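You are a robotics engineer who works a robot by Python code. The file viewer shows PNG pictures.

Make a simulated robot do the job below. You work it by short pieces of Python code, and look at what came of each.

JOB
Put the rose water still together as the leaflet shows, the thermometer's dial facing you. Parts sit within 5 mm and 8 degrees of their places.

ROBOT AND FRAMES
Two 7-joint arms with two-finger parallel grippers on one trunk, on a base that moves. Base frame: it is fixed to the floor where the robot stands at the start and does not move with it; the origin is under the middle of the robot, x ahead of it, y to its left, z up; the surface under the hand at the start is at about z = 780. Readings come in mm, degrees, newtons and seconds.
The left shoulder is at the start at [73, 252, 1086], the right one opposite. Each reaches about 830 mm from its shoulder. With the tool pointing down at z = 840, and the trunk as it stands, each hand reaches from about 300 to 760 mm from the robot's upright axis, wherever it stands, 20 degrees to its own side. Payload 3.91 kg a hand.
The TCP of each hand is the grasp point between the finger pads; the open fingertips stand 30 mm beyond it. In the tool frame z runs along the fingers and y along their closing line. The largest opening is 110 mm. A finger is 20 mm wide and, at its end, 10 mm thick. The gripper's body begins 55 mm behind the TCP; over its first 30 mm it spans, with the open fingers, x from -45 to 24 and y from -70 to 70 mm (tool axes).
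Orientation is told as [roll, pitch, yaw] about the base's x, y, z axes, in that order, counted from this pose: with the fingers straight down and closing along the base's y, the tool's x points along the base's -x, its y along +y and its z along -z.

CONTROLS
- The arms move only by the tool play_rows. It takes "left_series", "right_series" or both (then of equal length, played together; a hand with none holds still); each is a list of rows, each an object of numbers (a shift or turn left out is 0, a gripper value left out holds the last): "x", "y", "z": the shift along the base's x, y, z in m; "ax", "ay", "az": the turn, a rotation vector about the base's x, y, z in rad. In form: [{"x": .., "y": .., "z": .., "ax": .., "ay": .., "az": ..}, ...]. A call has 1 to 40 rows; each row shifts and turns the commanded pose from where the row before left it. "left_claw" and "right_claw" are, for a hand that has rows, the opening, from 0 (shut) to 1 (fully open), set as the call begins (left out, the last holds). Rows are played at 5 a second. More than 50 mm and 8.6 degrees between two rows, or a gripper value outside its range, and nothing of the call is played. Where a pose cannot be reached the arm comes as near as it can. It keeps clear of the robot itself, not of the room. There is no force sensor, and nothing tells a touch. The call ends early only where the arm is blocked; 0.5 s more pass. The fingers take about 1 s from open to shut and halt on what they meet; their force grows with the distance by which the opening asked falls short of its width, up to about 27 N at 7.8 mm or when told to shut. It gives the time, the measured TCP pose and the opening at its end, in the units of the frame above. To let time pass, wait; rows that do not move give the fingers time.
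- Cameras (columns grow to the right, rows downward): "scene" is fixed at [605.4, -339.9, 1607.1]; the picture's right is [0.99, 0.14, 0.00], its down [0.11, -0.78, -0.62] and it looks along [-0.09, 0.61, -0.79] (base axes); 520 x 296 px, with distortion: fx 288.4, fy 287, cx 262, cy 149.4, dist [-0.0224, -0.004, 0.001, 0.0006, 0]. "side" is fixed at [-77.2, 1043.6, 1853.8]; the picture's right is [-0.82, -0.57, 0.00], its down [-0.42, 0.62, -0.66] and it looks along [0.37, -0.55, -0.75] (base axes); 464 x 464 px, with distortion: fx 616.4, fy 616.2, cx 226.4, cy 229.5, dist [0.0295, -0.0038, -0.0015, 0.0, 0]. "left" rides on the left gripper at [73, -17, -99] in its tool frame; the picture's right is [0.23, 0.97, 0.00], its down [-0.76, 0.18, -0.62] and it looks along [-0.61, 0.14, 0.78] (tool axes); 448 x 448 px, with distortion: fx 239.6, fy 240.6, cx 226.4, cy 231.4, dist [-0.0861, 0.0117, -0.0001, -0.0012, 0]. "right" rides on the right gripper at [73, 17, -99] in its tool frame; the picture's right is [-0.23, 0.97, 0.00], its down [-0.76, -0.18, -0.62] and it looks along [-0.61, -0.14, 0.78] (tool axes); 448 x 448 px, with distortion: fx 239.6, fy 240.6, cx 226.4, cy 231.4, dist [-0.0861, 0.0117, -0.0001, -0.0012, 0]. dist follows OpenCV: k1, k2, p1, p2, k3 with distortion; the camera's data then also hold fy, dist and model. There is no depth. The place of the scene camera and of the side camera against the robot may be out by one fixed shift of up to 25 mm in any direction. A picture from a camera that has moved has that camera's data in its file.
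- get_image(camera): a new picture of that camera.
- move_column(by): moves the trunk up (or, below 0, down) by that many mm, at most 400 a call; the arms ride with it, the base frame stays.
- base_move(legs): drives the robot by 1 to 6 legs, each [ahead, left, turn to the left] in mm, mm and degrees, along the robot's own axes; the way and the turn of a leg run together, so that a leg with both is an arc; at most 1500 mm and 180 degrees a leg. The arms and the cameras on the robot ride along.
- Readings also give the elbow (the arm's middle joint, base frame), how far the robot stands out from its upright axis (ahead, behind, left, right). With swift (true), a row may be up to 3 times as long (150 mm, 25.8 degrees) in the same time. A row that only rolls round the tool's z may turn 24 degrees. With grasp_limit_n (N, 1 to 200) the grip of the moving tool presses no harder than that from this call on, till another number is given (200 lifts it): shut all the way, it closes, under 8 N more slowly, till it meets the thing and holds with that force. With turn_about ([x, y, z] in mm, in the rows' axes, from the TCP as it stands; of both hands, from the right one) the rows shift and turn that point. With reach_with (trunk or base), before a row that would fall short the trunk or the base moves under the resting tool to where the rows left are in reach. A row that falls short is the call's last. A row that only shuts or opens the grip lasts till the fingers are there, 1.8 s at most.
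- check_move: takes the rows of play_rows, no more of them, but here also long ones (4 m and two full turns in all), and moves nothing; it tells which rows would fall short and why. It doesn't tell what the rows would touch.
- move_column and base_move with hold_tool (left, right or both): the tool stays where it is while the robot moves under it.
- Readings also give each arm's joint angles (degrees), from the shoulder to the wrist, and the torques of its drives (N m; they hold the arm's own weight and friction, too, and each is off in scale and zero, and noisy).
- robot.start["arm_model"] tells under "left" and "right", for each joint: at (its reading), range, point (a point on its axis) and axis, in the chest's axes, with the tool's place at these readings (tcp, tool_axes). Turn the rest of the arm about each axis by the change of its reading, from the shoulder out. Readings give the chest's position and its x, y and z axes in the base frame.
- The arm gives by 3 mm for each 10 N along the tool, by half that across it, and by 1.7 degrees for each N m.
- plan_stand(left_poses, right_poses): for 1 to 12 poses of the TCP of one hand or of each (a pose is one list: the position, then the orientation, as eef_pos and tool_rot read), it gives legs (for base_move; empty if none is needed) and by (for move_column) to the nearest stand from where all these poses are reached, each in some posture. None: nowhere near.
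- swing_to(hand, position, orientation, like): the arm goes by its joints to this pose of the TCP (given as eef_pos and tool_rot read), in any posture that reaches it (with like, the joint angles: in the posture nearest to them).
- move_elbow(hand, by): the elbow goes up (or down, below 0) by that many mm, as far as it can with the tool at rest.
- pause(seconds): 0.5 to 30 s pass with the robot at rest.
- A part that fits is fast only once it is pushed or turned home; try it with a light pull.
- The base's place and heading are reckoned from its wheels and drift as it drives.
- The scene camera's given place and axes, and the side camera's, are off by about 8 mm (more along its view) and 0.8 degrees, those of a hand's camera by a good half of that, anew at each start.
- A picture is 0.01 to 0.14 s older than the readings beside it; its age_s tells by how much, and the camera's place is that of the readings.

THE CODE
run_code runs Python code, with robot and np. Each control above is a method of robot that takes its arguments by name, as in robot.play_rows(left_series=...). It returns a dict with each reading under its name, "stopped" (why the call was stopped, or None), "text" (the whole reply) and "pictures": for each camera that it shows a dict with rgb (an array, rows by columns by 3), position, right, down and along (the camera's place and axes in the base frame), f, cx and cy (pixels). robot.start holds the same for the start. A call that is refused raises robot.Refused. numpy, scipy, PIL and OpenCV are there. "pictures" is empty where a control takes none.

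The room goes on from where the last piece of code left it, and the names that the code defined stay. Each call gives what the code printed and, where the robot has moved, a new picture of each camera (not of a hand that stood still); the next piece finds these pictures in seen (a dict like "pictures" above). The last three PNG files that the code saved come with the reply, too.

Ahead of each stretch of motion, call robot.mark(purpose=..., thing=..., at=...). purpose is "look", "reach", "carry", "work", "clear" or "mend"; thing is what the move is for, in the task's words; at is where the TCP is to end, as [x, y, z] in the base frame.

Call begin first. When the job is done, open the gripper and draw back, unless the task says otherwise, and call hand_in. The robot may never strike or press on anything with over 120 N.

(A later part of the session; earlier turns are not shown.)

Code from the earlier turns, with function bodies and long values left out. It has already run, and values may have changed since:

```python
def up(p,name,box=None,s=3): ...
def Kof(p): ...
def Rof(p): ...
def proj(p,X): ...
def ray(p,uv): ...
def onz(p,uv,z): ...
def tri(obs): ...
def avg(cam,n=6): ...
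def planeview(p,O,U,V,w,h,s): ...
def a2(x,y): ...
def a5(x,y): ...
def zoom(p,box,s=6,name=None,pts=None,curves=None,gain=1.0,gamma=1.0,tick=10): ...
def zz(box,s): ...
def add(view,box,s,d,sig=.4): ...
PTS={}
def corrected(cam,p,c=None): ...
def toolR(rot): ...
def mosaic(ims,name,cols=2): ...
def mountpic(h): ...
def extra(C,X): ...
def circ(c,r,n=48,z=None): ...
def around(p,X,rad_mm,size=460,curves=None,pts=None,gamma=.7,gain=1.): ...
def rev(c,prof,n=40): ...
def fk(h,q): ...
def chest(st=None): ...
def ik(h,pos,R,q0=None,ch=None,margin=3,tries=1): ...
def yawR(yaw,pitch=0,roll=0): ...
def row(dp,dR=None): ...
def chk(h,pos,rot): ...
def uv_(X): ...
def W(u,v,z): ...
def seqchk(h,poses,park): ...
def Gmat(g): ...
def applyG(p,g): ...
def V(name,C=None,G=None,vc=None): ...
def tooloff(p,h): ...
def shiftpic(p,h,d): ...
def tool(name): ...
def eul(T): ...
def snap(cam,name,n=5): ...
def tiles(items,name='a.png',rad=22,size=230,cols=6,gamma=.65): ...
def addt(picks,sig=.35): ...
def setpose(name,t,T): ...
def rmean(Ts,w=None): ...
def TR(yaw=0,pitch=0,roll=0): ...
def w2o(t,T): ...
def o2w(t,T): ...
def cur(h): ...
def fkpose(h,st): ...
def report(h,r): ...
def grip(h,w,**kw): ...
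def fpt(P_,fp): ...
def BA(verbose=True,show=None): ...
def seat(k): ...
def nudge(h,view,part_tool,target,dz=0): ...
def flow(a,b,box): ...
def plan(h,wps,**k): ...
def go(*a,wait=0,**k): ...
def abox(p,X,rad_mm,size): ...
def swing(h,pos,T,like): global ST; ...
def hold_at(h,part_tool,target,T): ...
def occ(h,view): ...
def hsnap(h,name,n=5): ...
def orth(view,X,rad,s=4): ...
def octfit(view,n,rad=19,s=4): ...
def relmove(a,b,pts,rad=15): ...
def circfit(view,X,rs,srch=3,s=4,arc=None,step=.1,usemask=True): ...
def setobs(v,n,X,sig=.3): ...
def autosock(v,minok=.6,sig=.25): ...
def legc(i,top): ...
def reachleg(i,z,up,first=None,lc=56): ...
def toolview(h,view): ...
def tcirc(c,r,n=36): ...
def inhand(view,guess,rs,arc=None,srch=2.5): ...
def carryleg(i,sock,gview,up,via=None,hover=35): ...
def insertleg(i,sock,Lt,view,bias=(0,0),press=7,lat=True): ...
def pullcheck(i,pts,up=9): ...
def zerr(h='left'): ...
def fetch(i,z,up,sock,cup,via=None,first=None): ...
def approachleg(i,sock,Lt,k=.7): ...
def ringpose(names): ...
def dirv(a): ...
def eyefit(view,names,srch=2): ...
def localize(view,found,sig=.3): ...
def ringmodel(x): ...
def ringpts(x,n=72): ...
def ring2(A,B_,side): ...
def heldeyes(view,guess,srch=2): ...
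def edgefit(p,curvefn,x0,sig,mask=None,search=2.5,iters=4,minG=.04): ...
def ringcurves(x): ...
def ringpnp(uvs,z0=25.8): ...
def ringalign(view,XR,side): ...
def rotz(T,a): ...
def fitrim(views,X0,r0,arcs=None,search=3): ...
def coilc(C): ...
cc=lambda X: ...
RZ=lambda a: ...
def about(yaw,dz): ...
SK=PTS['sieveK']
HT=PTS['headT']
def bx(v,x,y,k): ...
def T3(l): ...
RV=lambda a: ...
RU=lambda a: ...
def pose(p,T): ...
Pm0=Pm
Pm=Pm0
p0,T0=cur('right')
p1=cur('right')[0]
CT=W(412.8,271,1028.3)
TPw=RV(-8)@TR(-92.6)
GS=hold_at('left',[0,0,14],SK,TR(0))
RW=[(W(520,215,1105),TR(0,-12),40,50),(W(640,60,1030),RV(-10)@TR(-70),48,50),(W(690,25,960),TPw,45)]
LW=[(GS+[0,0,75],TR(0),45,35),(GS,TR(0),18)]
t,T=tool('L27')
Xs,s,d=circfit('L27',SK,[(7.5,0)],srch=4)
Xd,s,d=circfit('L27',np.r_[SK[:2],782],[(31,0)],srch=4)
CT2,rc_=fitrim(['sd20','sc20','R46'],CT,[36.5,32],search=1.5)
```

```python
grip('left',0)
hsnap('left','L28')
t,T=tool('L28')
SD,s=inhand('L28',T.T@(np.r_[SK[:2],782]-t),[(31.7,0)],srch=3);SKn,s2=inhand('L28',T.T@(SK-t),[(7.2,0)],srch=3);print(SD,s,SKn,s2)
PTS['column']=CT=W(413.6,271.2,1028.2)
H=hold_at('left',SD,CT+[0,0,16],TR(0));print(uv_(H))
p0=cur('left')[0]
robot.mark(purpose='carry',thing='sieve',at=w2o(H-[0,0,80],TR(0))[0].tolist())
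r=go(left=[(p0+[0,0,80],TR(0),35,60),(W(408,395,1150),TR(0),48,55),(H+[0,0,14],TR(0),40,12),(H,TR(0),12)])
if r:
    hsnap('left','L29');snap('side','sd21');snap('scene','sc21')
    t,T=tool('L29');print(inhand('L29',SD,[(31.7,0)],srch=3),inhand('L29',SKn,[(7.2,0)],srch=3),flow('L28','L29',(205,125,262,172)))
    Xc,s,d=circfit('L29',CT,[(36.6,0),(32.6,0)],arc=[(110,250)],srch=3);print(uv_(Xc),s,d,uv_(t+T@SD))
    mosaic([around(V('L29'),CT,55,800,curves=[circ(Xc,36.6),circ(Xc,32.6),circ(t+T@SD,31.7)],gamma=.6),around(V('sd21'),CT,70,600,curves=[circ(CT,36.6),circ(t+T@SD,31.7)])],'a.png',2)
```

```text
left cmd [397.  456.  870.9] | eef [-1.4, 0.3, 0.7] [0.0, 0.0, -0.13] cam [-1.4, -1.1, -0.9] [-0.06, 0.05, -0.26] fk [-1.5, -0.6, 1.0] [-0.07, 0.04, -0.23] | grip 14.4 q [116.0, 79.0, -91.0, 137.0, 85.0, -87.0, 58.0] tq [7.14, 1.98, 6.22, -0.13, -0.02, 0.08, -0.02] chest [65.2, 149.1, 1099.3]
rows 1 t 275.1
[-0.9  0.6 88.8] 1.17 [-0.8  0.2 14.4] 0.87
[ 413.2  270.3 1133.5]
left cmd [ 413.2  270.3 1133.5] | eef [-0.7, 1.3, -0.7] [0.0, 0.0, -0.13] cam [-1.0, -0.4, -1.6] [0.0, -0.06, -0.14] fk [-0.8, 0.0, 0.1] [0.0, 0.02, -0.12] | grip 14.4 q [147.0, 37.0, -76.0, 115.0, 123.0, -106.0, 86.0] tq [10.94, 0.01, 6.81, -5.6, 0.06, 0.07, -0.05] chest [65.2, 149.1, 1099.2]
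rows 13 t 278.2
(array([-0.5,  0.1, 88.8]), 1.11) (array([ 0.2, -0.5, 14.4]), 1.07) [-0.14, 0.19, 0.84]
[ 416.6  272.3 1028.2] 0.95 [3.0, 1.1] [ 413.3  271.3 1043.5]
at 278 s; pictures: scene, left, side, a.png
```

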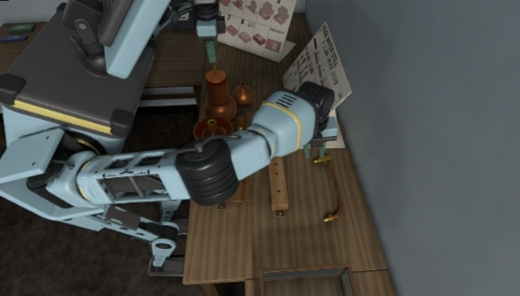

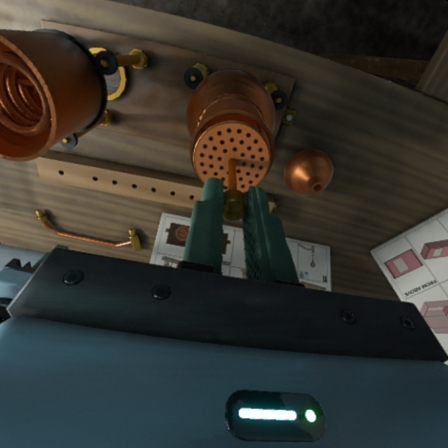

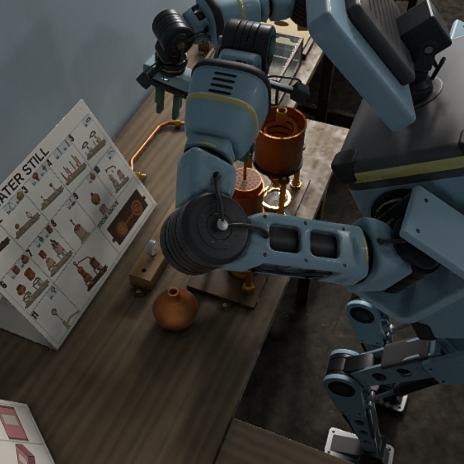

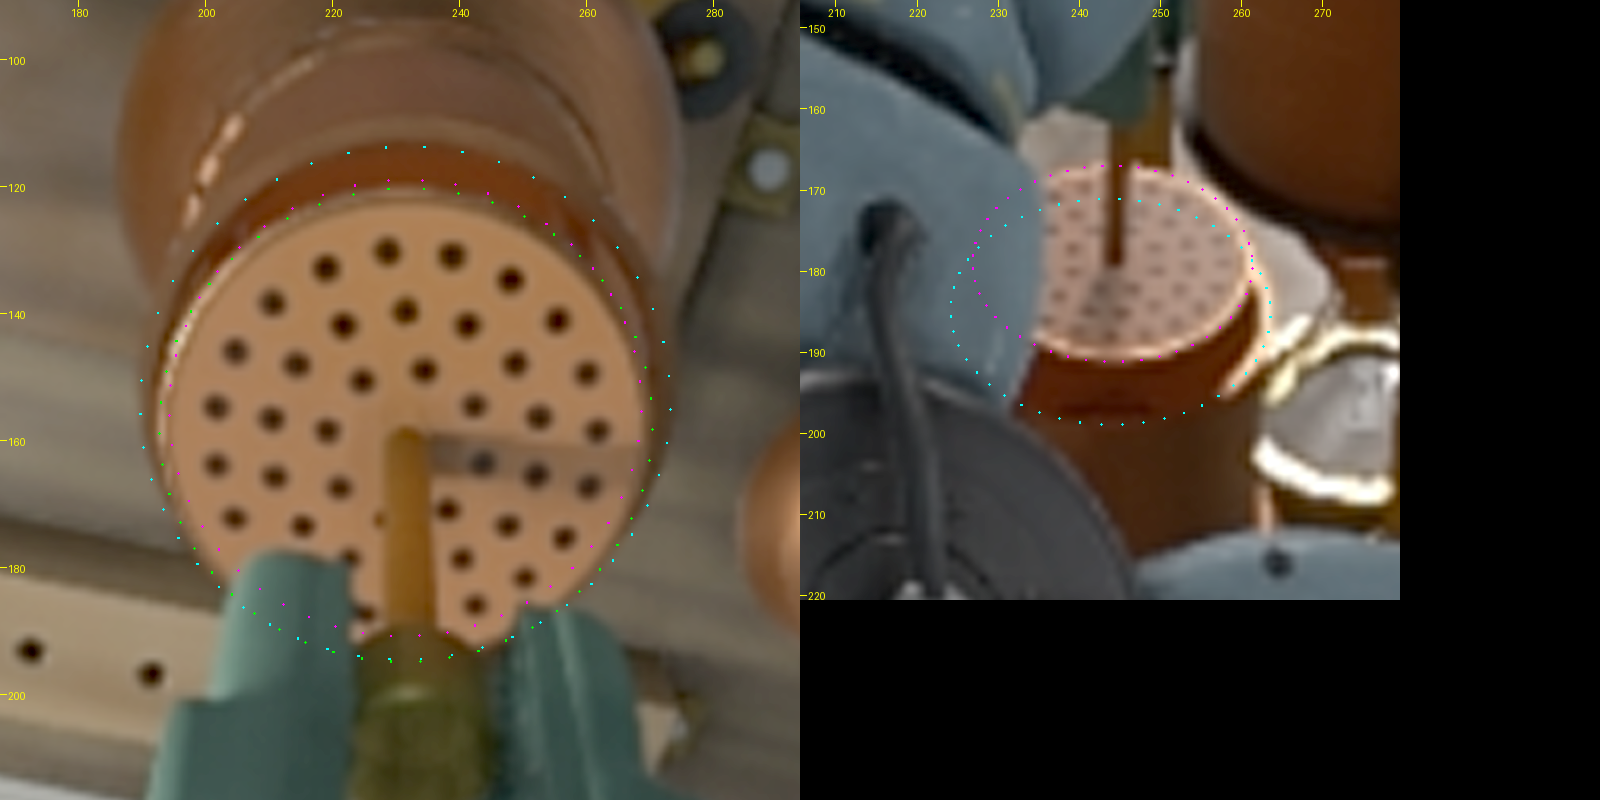

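```python
Xc,s,d=circfit('L29',CT,[(32.6,1)],arc=[(115,245)],srch=2);print(uv_(Xc),s,d)
Xo,s,d=circfit('L29',CT,[(36.6,0)],arc=[(70,110),(250,290)],srch=2);print(uv_(Xo),s,d)
for rr in (31,31.4,31.8): print(rr,inhand('L29',SD,[(rr,0)],srch=2,arc=[(60,300)]))
for n in ['tLl','tLr','tRl']: print(n,circfit('L29',PTS[n],[(3.7,-1)],srch=3)[1:])
t,T=tool('L29')
mosaic([around(V('L29'),CT,45,1000,curves=[circ(Xc,36.6),circ(Xc,32.6),circ(t+T@np.array([-.5,.1,88.8]),31.4)],gamma=.6)],'a.png',1)
```

```text
[ 412.6  270.1 1028.2] 0.73 [-1.0, -1.1]
[ 414.6  271.9 1028.2] 0.81 [1.0, 0.7]
31 (array([-0.5, -0.6, 88.8]), 1.25)
31.4 (array([-0.2, -0. , 88.8]), 1.23)
31.8 (array([-0.7,  0.2, 88.8]), 1.19)
tLl (1.12, [-0.8, 0.7])
tLr (1.25, [0.0, 0.3])
tRl (1.13, [-0.1, 0.1])
at 278 s; pictures: a.png
```

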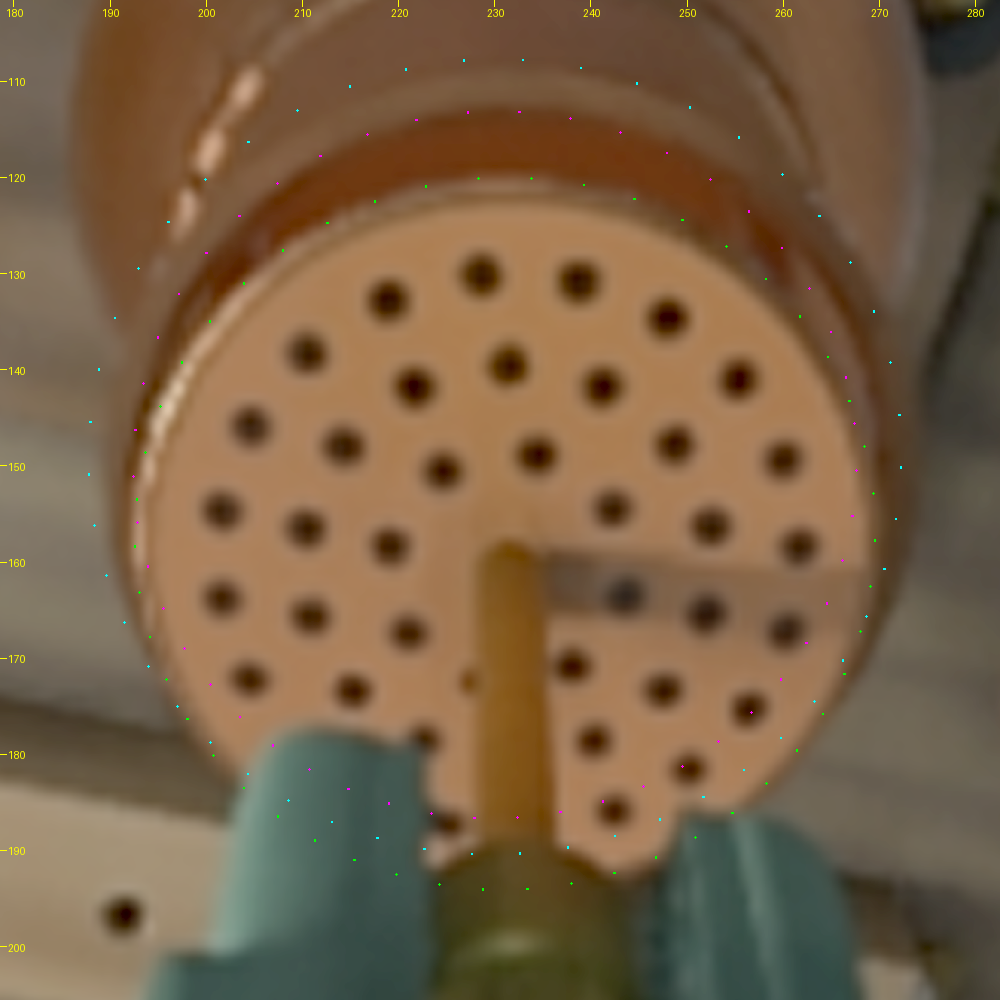

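```python
C0=W(413.8,271.4,0)
for z in (956,960,964,968,972):
    print(z,[proj(V('R46'),C0+[0,0,z]+rr*dirv(10))[0].round(1).tolist() for rr in (33,28)])
P=nudge('left','L29',[-.3,0,88.8],W(413.3,271.5,1028))
P1=P.copy();P1[2]=1068
r=go(left=[(P+[0,0,-7],TR(0),8,2),(P+[0,0,-20],TR(0),6,2),(P1,TR(0),14)])
hsnap('left','L30');t,T=tool('L30');print('zerr',zerr('left'),uv_(t+T@SD),flow('L29','L30',(222,185,246,222)),flow('L29','L30',(205,150,262,175)))
mosaic([around(V('L30'),CT,55,700,curves=[circ(CT,36.6),circ(t+T@SD,31.2)],gamma=.6),zoom(V('R46'),(170,100,280,200),7,gamma=.6)],'a.png',2)
```

```text
956 [[228.1, 141.5], [226.9, 136.9]]
960 [[228.3, 143.9], [227.2, 139.3]]
964 [[228.6, 146.4], [227.5, 141.8]]
968 [[228.9, 149.0], [227.8, 144.3]]
972 [[229.2, 151.6], [228.0, 146.9]]
correction [0.6 0.7 0. ]
left cmd [ 413.8  271.1 1068. ] | eef [0.4, -1.5, 0.0] [0.0, 0.0, -0.13] cam [-0.1, -1.5, -0.4] [-0.07, -0.07, -0.1] fk [1.4, -1.2, -0.2] [-0.03, -0.01, -0.21] | grip 14.4 q [141.0, 39.0, -80.0, 123.0, 116.0, -100.0, 87.0] tq [10.86, -0.67, 6.82, -4.93, -0.03, 0.03, 0.04] chest [66.9, 150.5, 1099.6]
rows 8 t 280.2
zerr -0.21569458156386645 [414.9 270.1 979. ] [1.02, 11.64, 0.21] [-14.17, -18.69, 0.4]
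at 280 s; pictures: scene, left, side, a.png
```

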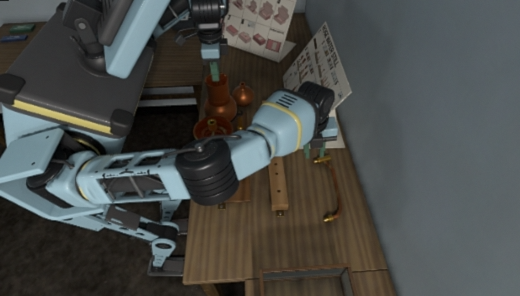

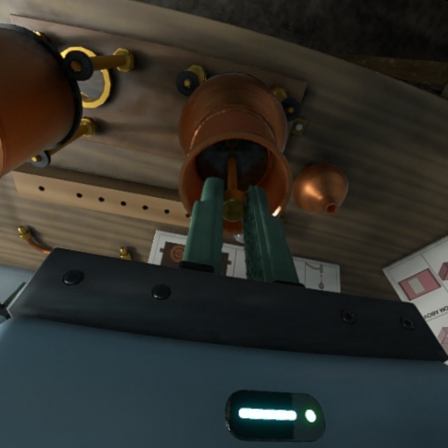

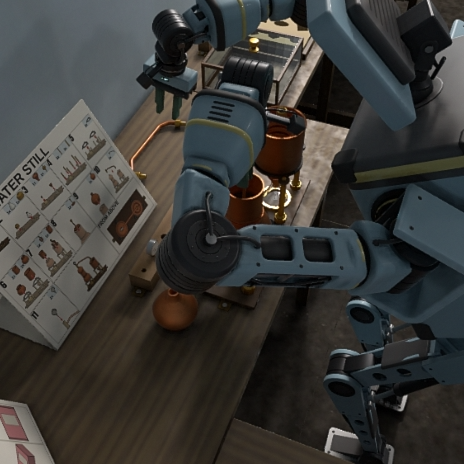

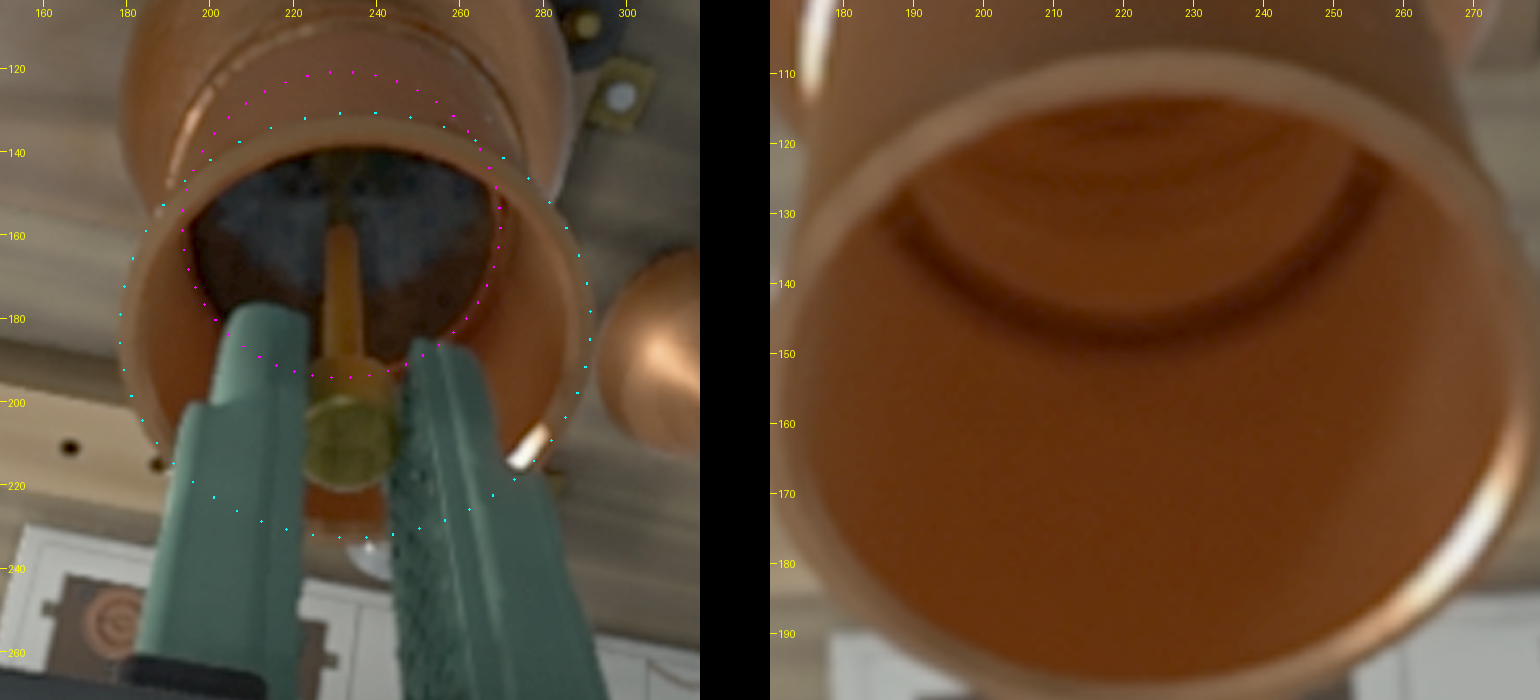

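```python
P=cur('left')[0]+W(-.3,.7,-11)
r=go(left=[(P,TR(0),4)])
hsnap('left','L31');t,T=tool('L31');print('zerr',zerr('left'),uv_(t+T@SD),inhand('L30',SKn,[(7.2,0)],srch=3),inhand('L31',SKn,[(7.2,0)],srch=3))
mosaic([around(V('L31'),CT,55,700,curves=[circ(CT,36.6),circ(t+T@SD,31.2)],gamma=.6)],'a.png',1)
```

```text
left cmd [ 413.5  271.8 1057. ] | eef [-0.7, 0.1, 1.4] [0.0, 0.0, -0.33] cam [-2.1, -1.0, -0.7] [-0.07, -0.01, -0.21] fk [1.2, 0.1, 0.5] [0.01, 0.03, -0.18] | grip 14.4 q [140.0, 40.0, -81.0, 124.0, 115.0, -99.0, 87.0] tq [10.55, 0.13, 6.47, -3.65, 0.03, 0.37, 0.05] chest [66.9, 150.5, 1099.6]
rows 4 t 281.2
zerr 0.345917175034856 [413.  271.8 968.5] (array([-1. ,  0.2, 14.4]), 1.14) (array([-1. ,  0.1, 14.4]), 1.13)
at 281 s; pictures: scene, left, side, a.png
```

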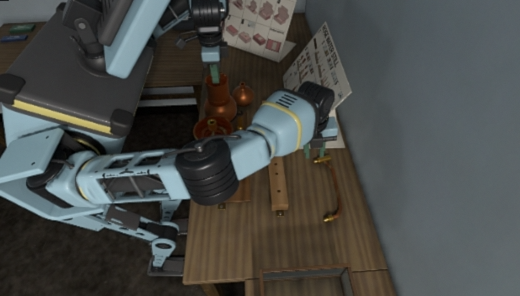

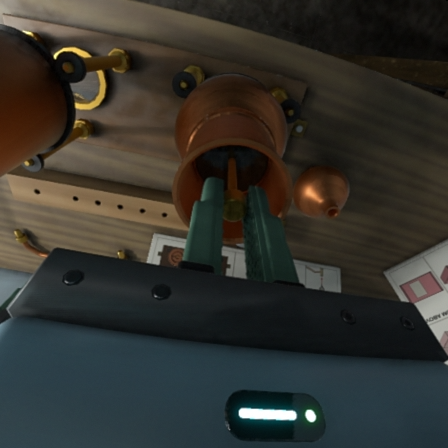

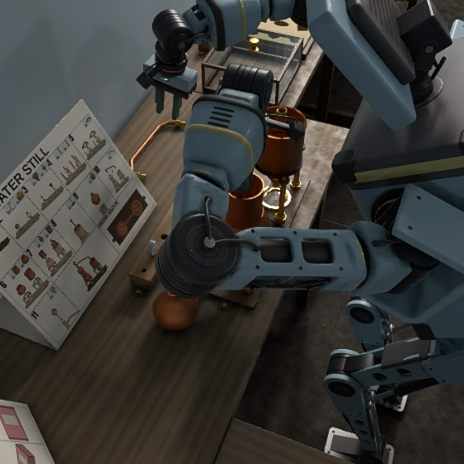

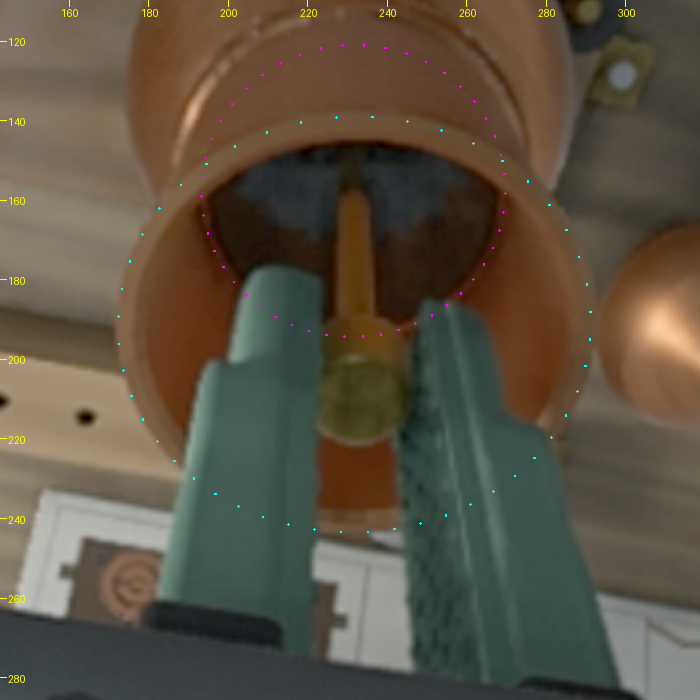

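```python
P=cur('left')[0]+W(0,0,-3.5)
r=go(left=[(P,TR(0),3)])
hsnap('left','L32');t,T=tool('L32');print('zerr',zerr('left'),uv_(t+T@SD),inhand('L32',SKn,[(7.2,0)],srch=3),flow('L31','L32',(170,135,200,200)),flow('L31','L32',(265,140,300,210)))
```

```text
left cmd [ 413.5  271.8 1053.5] | eef [-1.2, 0.3, 4.7] [-0.3, -0.1, -0.03] cam [-2.2, -0.3, 4.1] [-0.18, -0.18, -0.18] fk [0.5, 0.6, 3.9] [-0.13, -0.08, -0.18] | grip 14.4 q [140.0, 40.0, -81.0, 124.0, 115.0, -99.0, 87.0] tq [8.12, -1.03, 4.15, -2.02, 0.16, 0.42, 0.08] chest [66.5, 150.4, 1099.7]
rows 2 t 281.7
zerr 4.385365838271582 [412.9 272.  969.1] (array([-1. ,  0.2, 14.4]), 1.11) [-0.22, 0.73, 0.99] [0.02, 0.45, 0.99]
at 282 s; pictures: scene, side
```

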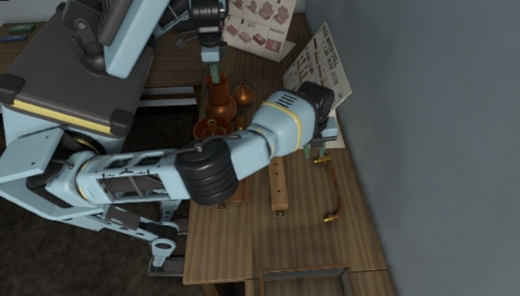

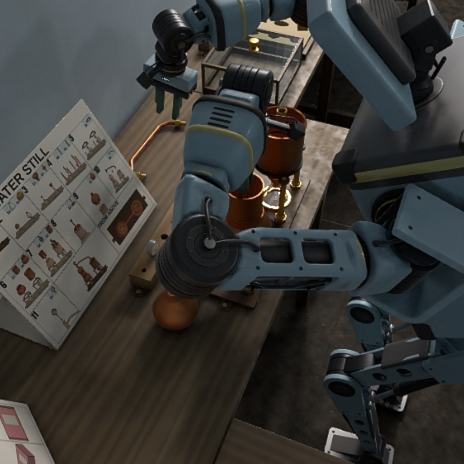

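```python
P=cur('left')[0]+W(0,0,4)
robot.mark(purpose='clear',thing='sieve',at=w2o(P+[0,0,35],TR(0))[0].tolist())
r=go(left=[(P,TR(0),4)])
r=go(left=[(P+[0,0,38],TR(0),22)],lc=40,wait=2)
hsnap('left','L33');snap('side','sd22');snap('scene','sc22')
prof=[(11,873.2),(11,855),(20,845),(36,830),(44,812),(40,797),(31,779)]
KN=W(413,271.5,1043)
mosaic([around(V(v),HT-[0,0,45],62,480,curves=[np.vstack(rev(HT,prof,30))] if k else None) for k in (0,1) for v in ['R46','L31','sd22']],'a.png',3)
mosaic([around(V('L33'),CT,55,600,curves=[circ(CT,36.6),circ(KN,7.2)],gamma=.6),around(V('sc22'),CT,55,600,curves=[circ(CT,36.6),circ(KN,7.2)],gamma=.6)],'b.png',2)
```

```text
left cmd [ 413.5  271.8 1057.5] | eef [-1.0, 0.3, 0.7] [-0.2, -0.1, -0.03] cam [-2.1, -0.3, 0.1] [-0.11, -0.12, -0.2] fk [0.4, 0.3, 0.0] [-0.0, -0.05, -0.2] | grip 14.4 q [140.0, 40.0, -81.0, 124.0, 115.0, -99.0, 88.0] tq [11.25, -0.93, 6.89, -4.93, 0.17, -0.07, -0.01] chest [66.9, 150.4, 1099.5]
rows 2 t 282.3
left cmd [ 413.5  271.8 1095.5] | eef [1.0, -0.9, 0.7] [-0.1, -0.0, -0.13] cam [0.1, -0.6, -0.8] [0.01, -0.08, -0.24] fk [1.0, -0.7, 0.1] [-0.11, -0.05, -0.21] | grip 40.5 q [144.0, 39.0, -79.0, 120.0, 120.0, -102.0, 86.0] tq [10.4, -0.48, 6.59, -4.6, -0.1, 0.22, 0.04] chest [66.3, 150.0, 1098.4]
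rows 6 t 284.6
at 285 s; pictures: scene, left, side, a.png, b.png
```

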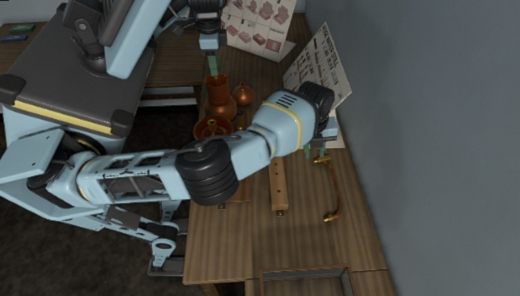

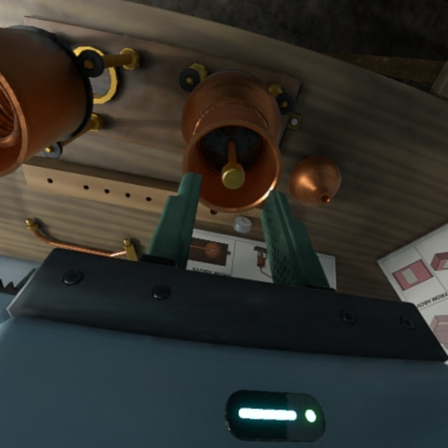

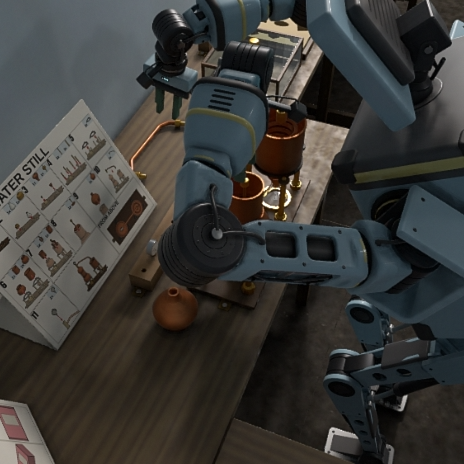

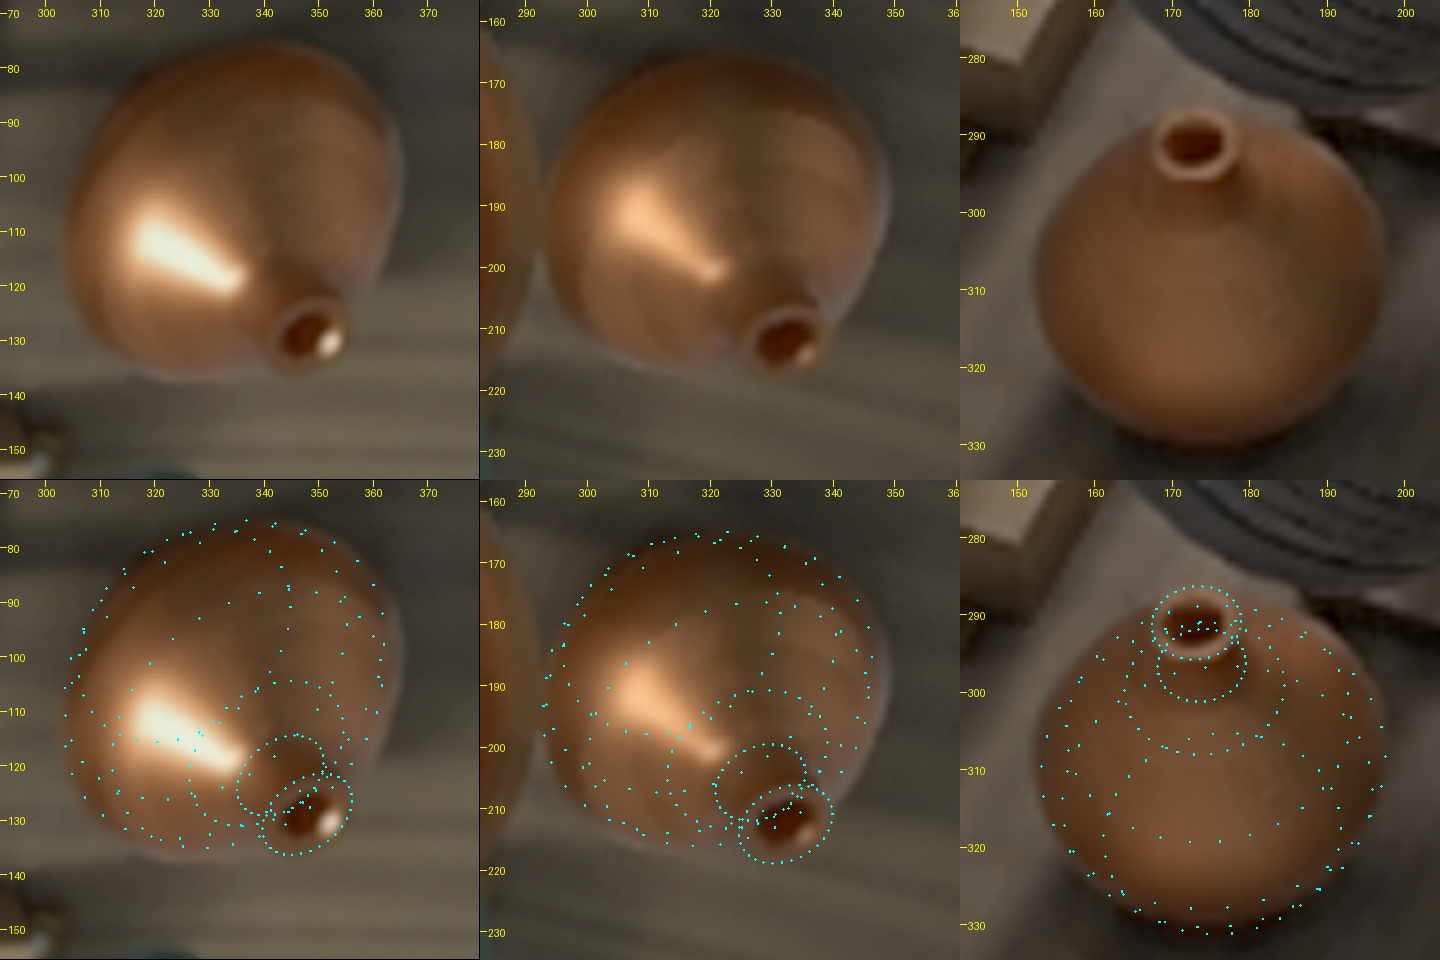

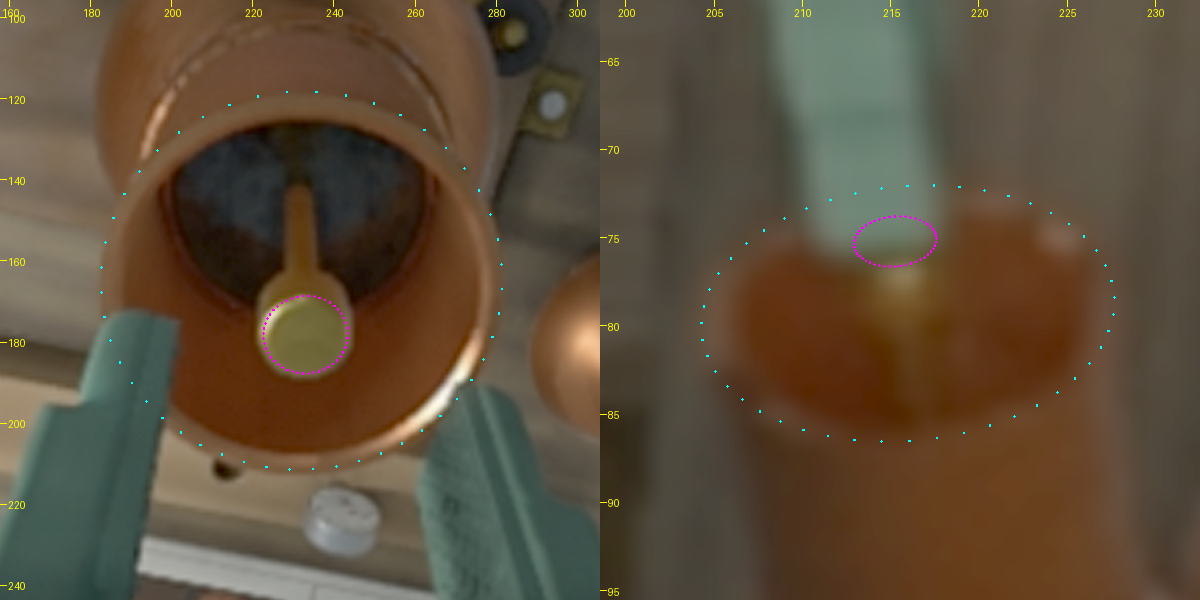

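```python
GH=hold_at('left',[0,0,15],HT,TR(0))+W(.8,.3,0)
robot.mark(purpose='reach',thing='onion head',at=w2o(GH,TR(0))[0].tolist())
r=go(left=[(W(478,415,1090),TR(0),45,60),(GH+[0,0,60],TR(0),48,30),(GH,TR(0),16)])
hsnap('left','L34')
t,T=tool('L34');Xs,s,d=circfit('L34',HT,[(10.5,0),(7,0)],srch=4);print(uv_(t),uv_(Xs),s,d,T.T@(Xs-t))
mosaic([around(V('L34'),HT,50,800,curves=[circ(Xs,10.5),circ(Xs,7),circ(Xs-[0,0,18],10.5),circ(np.r_[Xs[:2],812],44)],gamma=.55)],'a.png',1)
```

```text
left cmd [492.6 442.1 888.7] | eef [-0.8, -0.8, -0.2] [-0.1, -0.0, -0.13] cam [-0.0, -0.7, -0.4] [-0.11, -0.07, -0.23] fk [-0.8, 0.1, 0.4] [-0.08, -0.03, -0.09] | grip 40.5 q [122.0, 65.0, -94.0, 118.0, 89.0, -88.0, 53.0] tq [10.28, 1.25, 7.4, -1.2, -0.11, 0.15, -0.02] chest [65.5, 149.5, 1100.3]
rows 13 t 287.5
[492.2 441.3 888.4] [491.7 441.  873.2] 0.74 [0.4, -1.1] [ 0.5 -0.3 15.2]
at 287 s; pictures: scene, left, side, a.png
```

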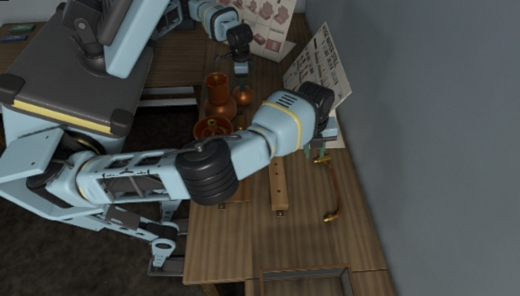

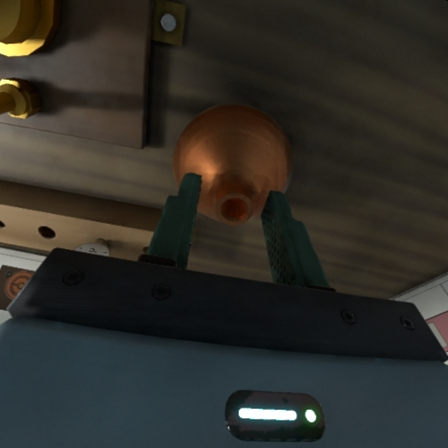

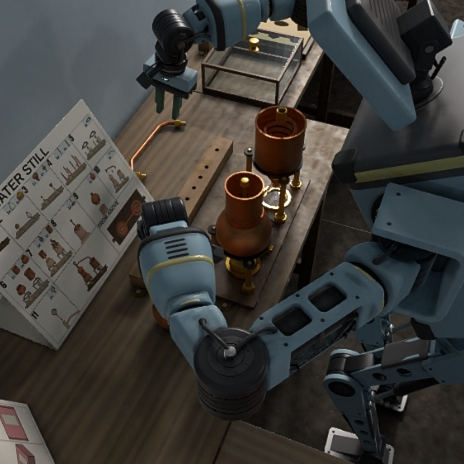

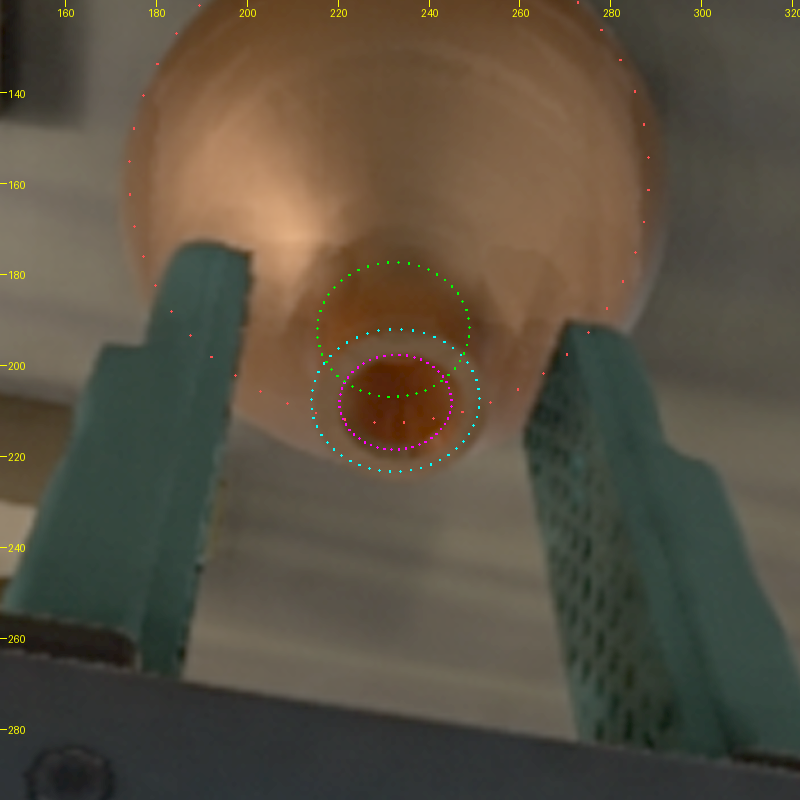

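```python
grip('left',0)
hsnap('left','L35');snap('side','sd23')
p0=cur('left')[0]
robot.mark(purpose='carry',thing='onion head',at=w2o(W(413.6,271.2,1125),TR(0))[0].tolist())
r=go(left=[(p0+[0,0,30],TR(0),14)])
hsnap('left','L36')
print(flow('L34','L35',(215,188,252,226)),flow('L35','L36',(215,188,252,226)),flow('L35','L36',(190,110,275,175)))
for v in ['L35','L36']:
    print(v,inhand(v,[0,0,15.2],[(10.5,0),(7.3,0)],srch=3),[inhand(v,[0,0,dd],[(rr,0)],arc=[(70,290)],srch=3) for dd,rr in [(72,45)]])
t,T=tool('L36');Xs=t+T@np.array([0,0,15.2])
mosaic([around(V('L36'),Xs-[0,0,30],55,800,curves=[circ(Xs,10.5),circ(Xs,7.3),circ(Xs-[0,0,57],45)],gamma=.55)],'a.png',1)
```

```text
left cmd [492.6 442.1 888.7] | eef [-0.2, 0.7, -0.2] [0.0, 0.0, -0.13] cam [-1.8, -0.4, -0.9] [-0.11, -0.08, -0.1] fk [-0.7, 0.1, 0.4] [-0.08, -0.03, -0.19] | grip 21.5 q [122.0, 65.0, -94.0, 118.0, 89.0, -88.0, 53.0] tq [10.34, -0.04, 7.36, -0.27, -0.03, -0.01, 0.09] chest [65.6, 149.5, 1100.3]
rows 1 t 288.0
left cmd [492.6 442.1 918.7] | eef [-0.2, -0.3, -0.9] [-0.1, -0.0, -0.13] cam [-2.2, 0.1, -0.5] [-0.05, -0.07, -0.29] fk [-1.0, -0.2, 0.5] [-0.11, -0.01, -0.21] | grip 21.5 q [124.0, 65.0, -91.0, 118.0, 93.0, -91.0, 53.0] tq [10.67, -0.43, 8.31, -1.49, 0.01, -0.01, 0.03] chest [65.6, 149.6, 1100.3]
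rows 4 t 289.1
[-2.05, 0.06, 0.69] [-0.15, 0.07, 0.96] [-2.51, 0.57, 0.93]
L35 (array([-0. , -0.5, 15.2]), 0.9) [(array([-0.3,  0. , 72. ]), 0.73)]
L36 (array([-0.6, -0.4, 15.2]), 0.87) [(array([-0.3, -0.2, 72. ]), 0.81)]
at 289 s; pictures: scene, left, side, a.png
```

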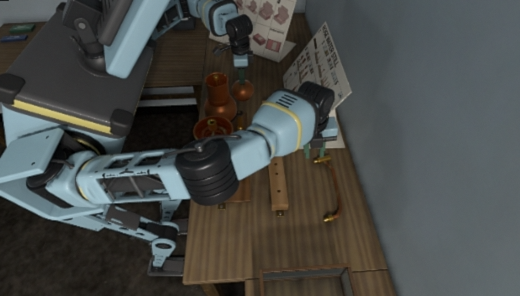

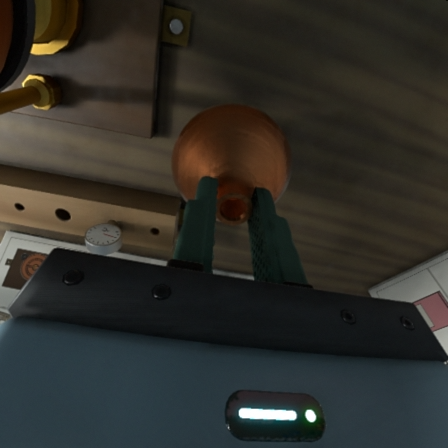

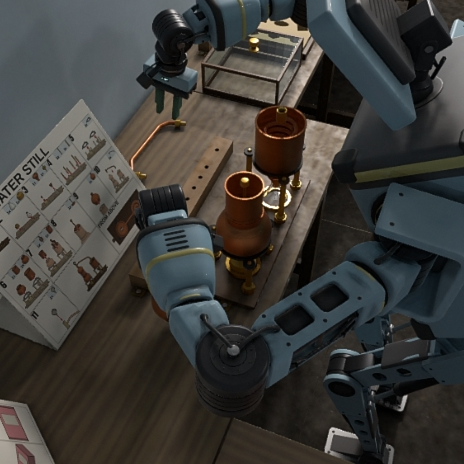

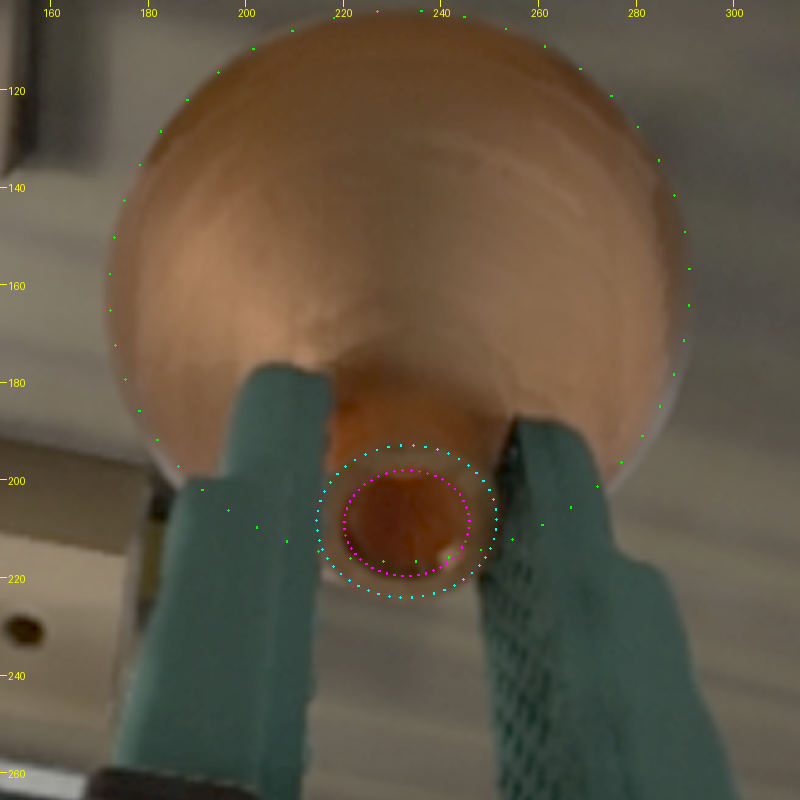

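```python
HB=np.array([-.4,-.2,109.5])
H=hold_at('left',HB,CT+[0,0,13],TR(0));print(uv_(H))
r=go(left=[(W(480,425,1060),TR(0),48,60),(W(452,362,1172),TR(0),45,40),(np.r_[H[:2],1172],TR(0),36,10),(H,TR(0),12)])
if r:
    hsnap('left','L37');snap('side','sd24');snap('scene','sc24')
    t,T=tool('L37');print(uv_(t+T@HB),inhand('L37',[0,0,15.2],[(10.5,0),(7.3,0)],srch=3),inhand('L37',[0,0,72],[(45,0)],arc=[(70,110),(250,290)],srch=3),flow('L36','L37',(215,188,252,226)))
    for n in ['tLl','tLr','tRl']: print(n,circfit('L37',PTS[n],[(3.7,-1)],srch=3)[1:])
    cs=[circ(CT,36.6),circ(t+T@HB,31.5),circ(t+T@np.array([-.3,-.2,72]),45)]
    mosaic([around(V('L37'),CT+[0,0,30],65,800,curves=cs,gamma=.6),around(V('sc24'),CT+[0,0,30],70,600,curves=cs),around(V('sd24'),CT+[0,0,30],70,600,curves=cs)],'a.png',2)
```

```text
[ 413.7  271.1 1151.2]
left cmd [ 413.7  271.1 1151.2] | eef [0.6, 0.3, 1.1] [-0.1, 0.1, -0.23] cam [-0.8, 1.3, -0.2] [-0.01, 0.04, -0.2] fk [-0.4, 0.1, 0.4] [0.04, 0.03, -0.26] | grip 21.5 q [151.0, 37.0, -78.0, 113.0, 125.0, -106.0, 84.0] tq [11.03, -1.13, 6.73, -5.74, -0.04, 0.17, 0.02] chest [65.8, 149.7, 1099.8]
rows 13 t 292.0
[ 413.9  271.6 1042.2] (array([-0.3, -0.4, 15.2]), 1.02) (array([-3. , -0.7, 72. ]), 0.67) [0.47, 2.47, 0.66]
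tLl (1.05, [0.1, 1.3])
tLr (1.17, [0.8, 0.8])
tRl (1.03, [0.7, 0.1])
at 292 s; pictures: scene, left, side, a.png
```

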